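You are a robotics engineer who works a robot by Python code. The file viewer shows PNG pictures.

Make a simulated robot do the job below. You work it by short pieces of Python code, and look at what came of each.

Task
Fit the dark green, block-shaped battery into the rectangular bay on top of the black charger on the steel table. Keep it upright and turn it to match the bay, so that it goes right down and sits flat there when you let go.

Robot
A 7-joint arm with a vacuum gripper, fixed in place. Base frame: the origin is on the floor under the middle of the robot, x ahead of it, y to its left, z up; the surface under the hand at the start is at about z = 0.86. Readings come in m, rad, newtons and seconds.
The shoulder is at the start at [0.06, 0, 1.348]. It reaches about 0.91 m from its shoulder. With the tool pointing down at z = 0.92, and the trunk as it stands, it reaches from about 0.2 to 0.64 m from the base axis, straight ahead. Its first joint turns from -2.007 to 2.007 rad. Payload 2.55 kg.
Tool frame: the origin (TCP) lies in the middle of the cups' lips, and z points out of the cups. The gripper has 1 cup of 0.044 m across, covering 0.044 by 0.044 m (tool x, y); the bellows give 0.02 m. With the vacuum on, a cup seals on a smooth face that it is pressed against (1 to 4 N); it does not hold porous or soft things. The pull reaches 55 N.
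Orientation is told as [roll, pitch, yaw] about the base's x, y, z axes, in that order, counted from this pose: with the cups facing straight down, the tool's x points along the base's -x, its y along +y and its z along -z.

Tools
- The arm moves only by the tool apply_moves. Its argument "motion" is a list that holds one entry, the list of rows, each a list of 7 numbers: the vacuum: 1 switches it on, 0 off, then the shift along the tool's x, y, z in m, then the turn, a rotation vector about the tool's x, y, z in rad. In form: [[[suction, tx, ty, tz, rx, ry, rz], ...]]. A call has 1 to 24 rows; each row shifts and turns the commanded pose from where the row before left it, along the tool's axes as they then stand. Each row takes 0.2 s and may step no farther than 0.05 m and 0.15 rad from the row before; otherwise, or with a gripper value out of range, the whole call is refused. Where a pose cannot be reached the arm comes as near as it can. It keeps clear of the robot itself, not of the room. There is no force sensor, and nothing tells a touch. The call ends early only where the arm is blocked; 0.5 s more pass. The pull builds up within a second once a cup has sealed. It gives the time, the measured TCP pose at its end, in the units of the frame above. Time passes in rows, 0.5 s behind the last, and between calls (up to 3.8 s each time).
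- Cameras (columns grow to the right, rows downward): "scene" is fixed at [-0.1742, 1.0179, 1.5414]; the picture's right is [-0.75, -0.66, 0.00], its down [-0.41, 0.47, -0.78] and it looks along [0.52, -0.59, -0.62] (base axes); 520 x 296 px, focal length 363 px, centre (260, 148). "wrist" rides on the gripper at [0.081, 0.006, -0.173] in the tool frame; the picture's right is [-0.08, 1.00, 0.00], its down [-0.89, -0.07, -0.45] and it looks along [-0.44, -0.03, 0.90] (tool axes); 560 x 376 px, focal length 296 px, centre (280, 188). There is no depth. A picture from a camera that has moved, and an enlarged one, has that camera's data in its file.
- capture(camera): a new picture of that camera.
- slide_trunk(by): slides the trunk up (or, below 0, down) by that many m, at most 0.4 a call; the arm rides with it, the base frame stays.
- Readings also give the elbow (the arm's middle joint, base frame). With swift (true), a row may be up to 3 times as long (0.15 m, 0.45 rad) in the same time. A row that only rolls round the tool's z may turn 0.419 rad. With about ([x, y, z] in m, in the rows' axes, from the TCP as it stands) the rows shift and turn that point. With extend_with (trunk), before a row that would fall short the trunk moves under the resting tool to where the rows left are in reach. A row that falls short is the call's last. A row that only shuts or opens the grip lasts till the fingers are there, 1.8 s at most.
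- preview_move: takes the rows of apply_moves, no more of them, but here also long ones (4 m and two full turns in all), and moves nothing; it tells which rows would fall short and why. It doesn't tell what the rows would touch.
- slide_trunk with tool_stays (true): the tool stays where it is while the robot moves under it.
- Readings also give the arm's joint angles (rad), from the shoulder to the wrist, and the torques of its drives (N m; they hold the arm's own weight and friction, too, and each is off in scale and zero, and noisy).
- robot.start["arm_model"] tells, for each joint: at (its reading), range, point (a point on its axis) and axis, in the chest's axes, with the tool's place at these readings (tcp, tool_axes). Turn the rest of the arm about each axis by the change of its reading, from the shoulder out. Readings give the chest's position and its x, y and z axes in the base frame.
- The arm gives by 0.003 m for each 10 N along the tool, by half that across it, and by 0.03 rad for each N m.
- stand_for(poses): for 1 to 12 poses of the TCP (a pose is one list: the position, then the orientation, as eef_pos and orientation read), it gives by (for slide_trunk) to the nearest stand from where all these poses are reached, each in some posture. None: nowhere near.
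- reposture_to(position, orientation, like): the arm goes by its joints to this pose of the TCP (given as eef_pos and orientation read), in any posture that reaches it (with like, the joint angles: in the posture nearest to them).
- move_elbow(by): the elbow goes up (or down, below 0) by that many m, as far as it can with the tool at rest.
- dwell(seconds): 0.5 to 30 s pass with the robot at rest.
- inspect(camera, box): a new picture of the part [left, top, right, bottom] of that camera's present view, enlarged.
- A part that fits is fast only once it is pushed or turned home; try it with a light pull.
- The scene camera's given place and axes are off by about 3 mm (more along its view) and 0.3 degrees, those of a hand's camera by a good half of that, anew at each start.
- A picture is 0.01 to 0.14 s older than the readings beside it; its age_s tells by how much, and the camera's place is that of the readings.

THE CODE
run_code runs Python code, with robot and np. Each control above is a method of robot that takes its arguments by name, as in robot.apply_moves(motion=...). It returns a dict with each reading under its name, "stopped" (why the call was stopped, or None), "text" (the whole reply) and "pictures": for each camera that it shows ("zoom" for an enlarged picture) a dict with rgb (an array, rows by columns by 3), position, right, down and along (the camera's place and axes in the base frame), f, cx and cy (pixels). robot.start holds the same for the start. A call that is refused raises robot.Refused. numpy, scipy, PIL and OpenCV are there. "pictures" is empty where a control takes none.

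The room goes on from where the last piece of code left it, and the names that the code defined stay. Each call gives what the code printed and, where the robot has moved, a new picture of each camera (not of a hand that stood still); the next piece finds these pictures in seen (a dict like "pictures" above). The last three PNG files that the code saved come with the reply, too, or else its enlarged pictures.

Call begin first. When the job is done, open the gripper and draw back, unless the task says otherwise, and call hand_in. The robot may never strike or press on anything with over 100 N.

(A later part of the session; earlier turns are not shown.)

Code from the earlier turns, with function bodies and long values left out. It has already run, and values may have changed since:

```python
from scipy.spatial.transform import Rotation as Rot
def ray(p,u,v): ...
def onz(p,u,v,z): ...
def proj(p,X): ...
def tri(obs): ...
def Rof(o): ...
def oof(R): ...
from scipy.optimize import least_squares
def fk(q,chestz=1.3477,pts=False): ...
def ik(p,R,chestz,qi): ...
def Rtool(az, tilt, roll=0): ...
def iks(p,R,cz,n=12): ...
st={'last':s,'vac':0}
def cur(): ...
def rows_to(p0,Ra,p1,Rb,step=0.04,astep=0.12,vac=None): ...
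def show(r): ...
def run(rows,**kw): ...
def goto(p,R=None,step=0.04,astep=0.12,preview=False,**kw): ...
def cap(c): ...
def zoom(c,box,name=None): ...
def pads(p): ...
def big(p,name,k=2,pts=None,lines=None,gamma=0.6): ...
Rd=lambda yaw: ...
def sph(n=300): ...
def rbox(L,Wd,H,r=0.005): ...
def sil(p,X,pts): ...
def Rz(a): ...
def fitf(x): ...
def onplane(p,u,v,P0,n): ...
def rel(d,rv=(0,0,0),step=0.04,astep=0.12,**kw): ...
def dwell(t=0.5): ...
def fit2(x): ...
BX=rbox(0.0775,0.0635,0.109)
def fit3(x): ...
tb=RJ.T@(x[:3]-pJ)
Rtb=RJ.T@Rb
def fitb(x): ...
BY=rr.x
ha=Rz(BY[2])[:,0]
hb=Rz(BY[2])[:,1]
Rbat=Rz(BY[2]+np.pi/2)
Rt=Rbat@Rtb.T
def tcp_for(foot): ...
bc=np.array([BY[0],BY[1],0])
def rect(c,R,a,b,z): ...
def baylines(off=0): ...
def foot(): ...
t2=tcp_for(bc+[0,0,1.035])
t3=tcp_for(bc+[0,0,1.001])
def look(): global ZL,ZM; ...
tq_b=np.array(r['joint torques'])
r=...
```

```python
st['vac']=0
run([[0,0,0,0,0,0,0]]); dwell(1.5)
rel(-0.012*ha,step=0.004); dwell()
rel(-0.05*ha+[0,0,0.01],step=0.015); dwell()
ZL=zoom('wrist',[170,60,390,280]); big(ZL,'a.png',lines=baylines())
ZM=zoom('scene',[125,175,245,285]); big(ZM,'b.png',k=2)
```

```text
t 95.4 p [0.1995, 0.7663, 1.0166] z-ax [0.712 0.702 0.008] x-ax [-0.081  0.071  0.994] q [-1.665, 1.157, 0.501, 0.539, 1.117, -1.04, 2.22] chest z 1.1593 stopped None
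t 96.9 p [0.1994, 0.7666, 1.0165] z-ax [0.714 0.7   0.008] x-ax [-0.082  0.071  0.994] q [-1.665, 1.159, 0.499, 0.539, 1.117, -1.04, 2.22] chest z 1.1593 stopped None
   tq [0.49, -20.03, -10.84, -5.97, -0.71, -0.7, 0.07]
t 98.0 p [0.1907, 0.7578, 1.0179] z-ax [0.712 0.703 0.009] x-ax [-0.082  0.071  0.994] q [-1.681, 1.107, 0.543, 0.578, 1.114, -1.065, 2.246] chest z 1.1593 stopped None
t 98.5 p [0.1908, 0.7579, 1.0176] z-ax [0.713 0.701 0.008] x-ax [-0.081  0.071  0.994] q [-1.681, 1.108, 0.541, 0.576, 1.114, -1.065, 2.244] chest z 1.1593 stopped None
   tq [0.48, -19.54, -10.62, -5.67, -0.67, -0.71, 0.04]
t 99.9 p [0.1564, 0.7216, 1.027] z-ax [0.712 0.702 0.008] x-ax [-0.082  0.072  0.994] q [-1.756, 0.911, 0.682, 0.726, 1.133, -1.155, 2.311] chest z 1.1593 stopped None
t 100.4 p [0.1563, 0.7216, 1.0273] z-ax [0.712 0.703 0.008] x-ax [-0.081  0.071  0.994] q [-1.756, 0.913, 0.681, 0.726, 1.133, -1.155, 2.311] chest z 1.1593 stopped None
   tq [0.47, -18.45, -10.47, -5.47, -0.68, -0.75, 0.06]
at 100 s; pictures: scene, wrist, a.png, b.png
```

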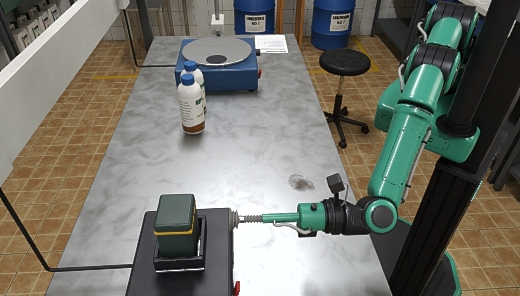

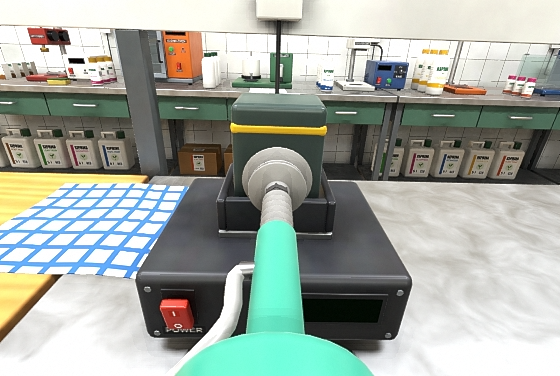

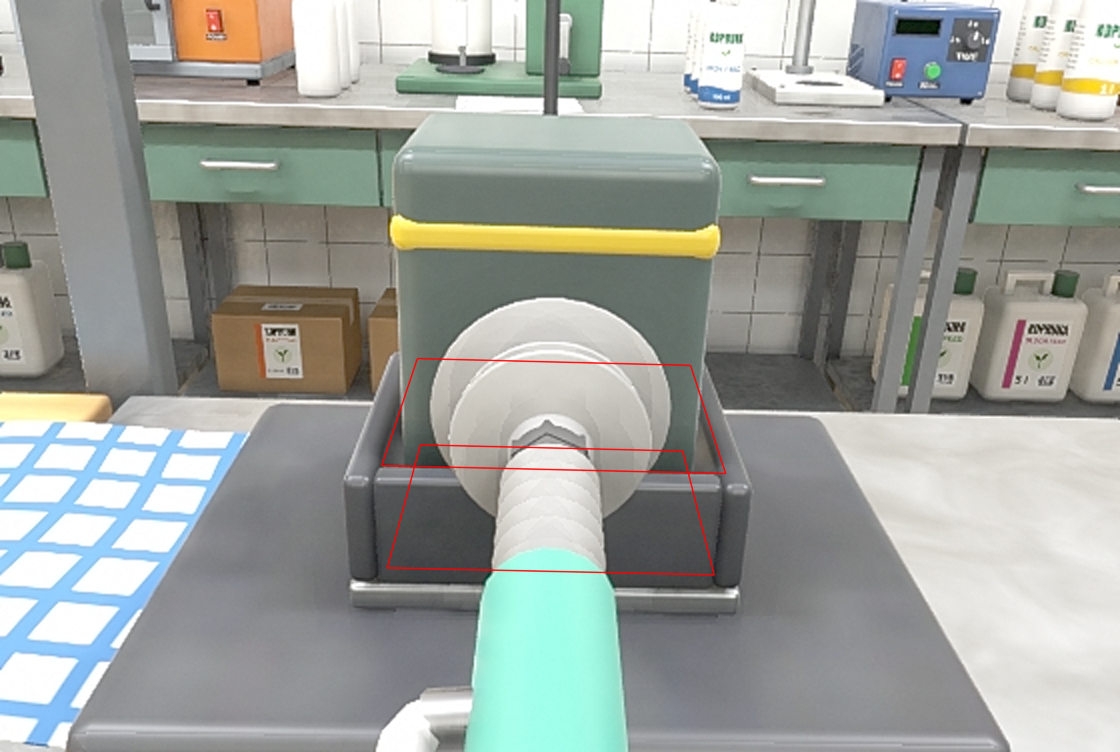

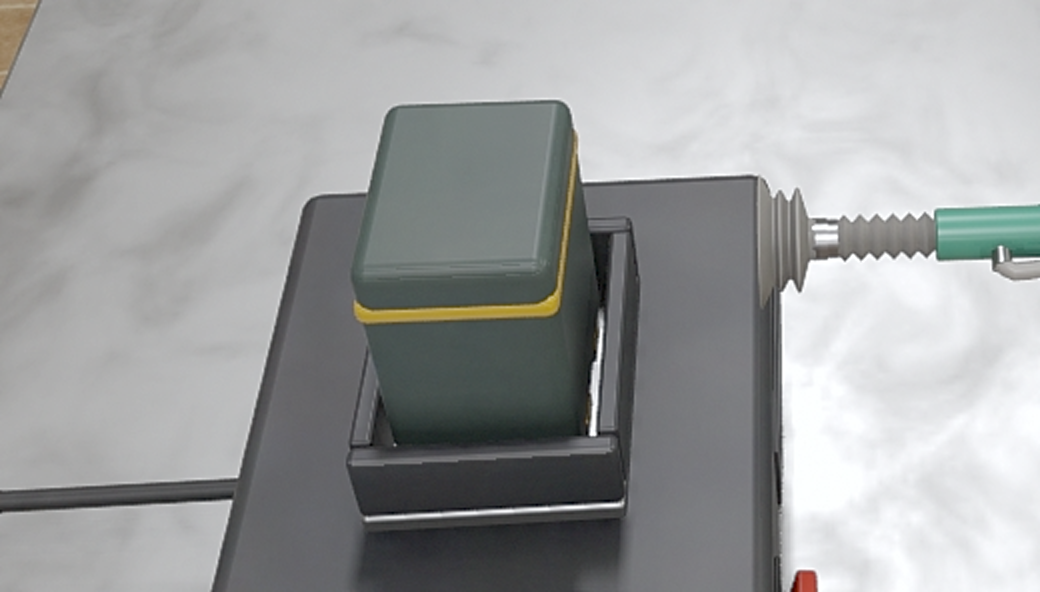

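```python
obs4=[(ZL,np.array([(394,190),(399,300),(403,440),(697,440),(711,290),(720,195),(470,115),(650,118),(412,135),(703,140)])/2),
      (ZM,np.array([(379,130),(356,245),(420,104),(530,101),(371,350),(392,430)])/2)]
def fit4(x):
    Rb=Rot.from_rotvec([x[4],x[5],0]).as_matrix()@Rz(x[3])
    X=BX@Rb.T+x[:3]; out=[]
    for p,pts in obs4:
        Xp=X+(BY[10:13] if p is ZM else 0)
        out.append(sil(p,Xp,pts)*np.linalg.norm(X.mean(0)-p['position'])/p['f']*1000)
    return np.concatenate(out)
rr=least_squares(fit4,[BY[0],BY[1],BY[5],BY[2]+np.pi/2,0,0],x_scale=0.01); x=rr.x
print('foot a,b,z mm',1000*(x[:3]-bc)@ha,1000*(x[:3]-bc)@hb,1000*(x[2]-BY[5]),'yaw off',np.degrees(x[3]-BY[2])-90,'tilt',np.degrees(x[4:6]),rr.fun.round(1))
p,R=cur()
goto(p+[0,0,0.07]-0.02*ha,R,step=0.02)
goto([0.19,0.60,1.16],R,step=0.03,preview=True)
goto([0.19,0.60,1.16],R,step=0.03); dwell(2.0)
z=zoom('scene',[115,170,265,296],'a.png')
```

```text
foot a,b,z mm -0.868846619374813 0.874574657109401 0.03355551814143709 yaw off -0.020687340327825154 tilt [-0.3124  0.19  ] [-0.4 -0.4  0.2 -0.4 -0.5 -0.5 -0.4  0.2 -0.2  0.2  0.4 -0.   0.5 -0.4
 -0.7  0.1]
t 101.6 p [0.1405, 0.708, 1.0961] z-ax [0.711 0.703 0.007] x-ax [-0.081  0.071  0.994] q [-1.789, 0.681, 0.723, 0.862, 1.182, -1.157, 2.246] chest z 1.1593 stopped None
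every row is in reach 5
t 103.1 p [0.1912, 0.6017, 1.1597] z-ax [0.713 0.701 0.007] x-ax [-0.082  0.073  0.994] q [-1.723, 0.093, 0.942, 1.349, 1.08, -1.162, 2.384] chest z 1.1584 stopped None
t 105.1 p [0.191, 0.6014, 1.1602] z-ax [0.713 0.701 0.008] x-ax [-0.082  0.071  0.994] q [-1.724, 0.094, 0.942, 1.347, 1.082, -1.164, 2.382] chest z 1.1584 stopped None
   tq [0.49, -12.48, -10.27, -5.2, -0.63, -0.84, 0.05]
at 105 s; pictures: scene, wrist, a.png
```

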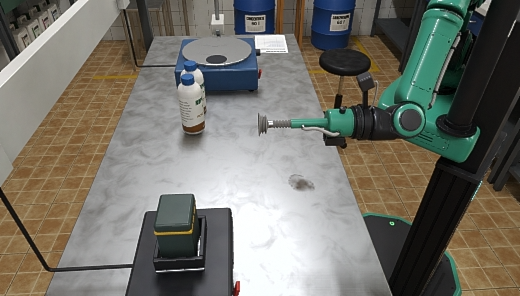

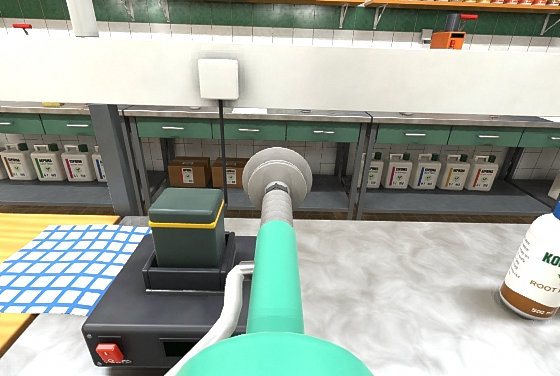

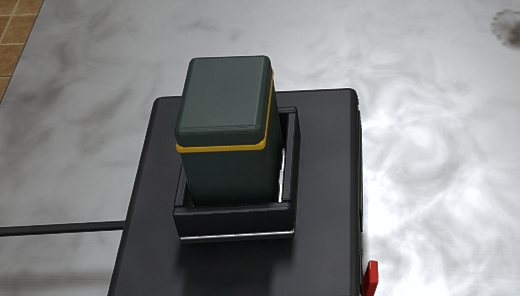

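Request:
hand_in()

```text
Handed in.
```

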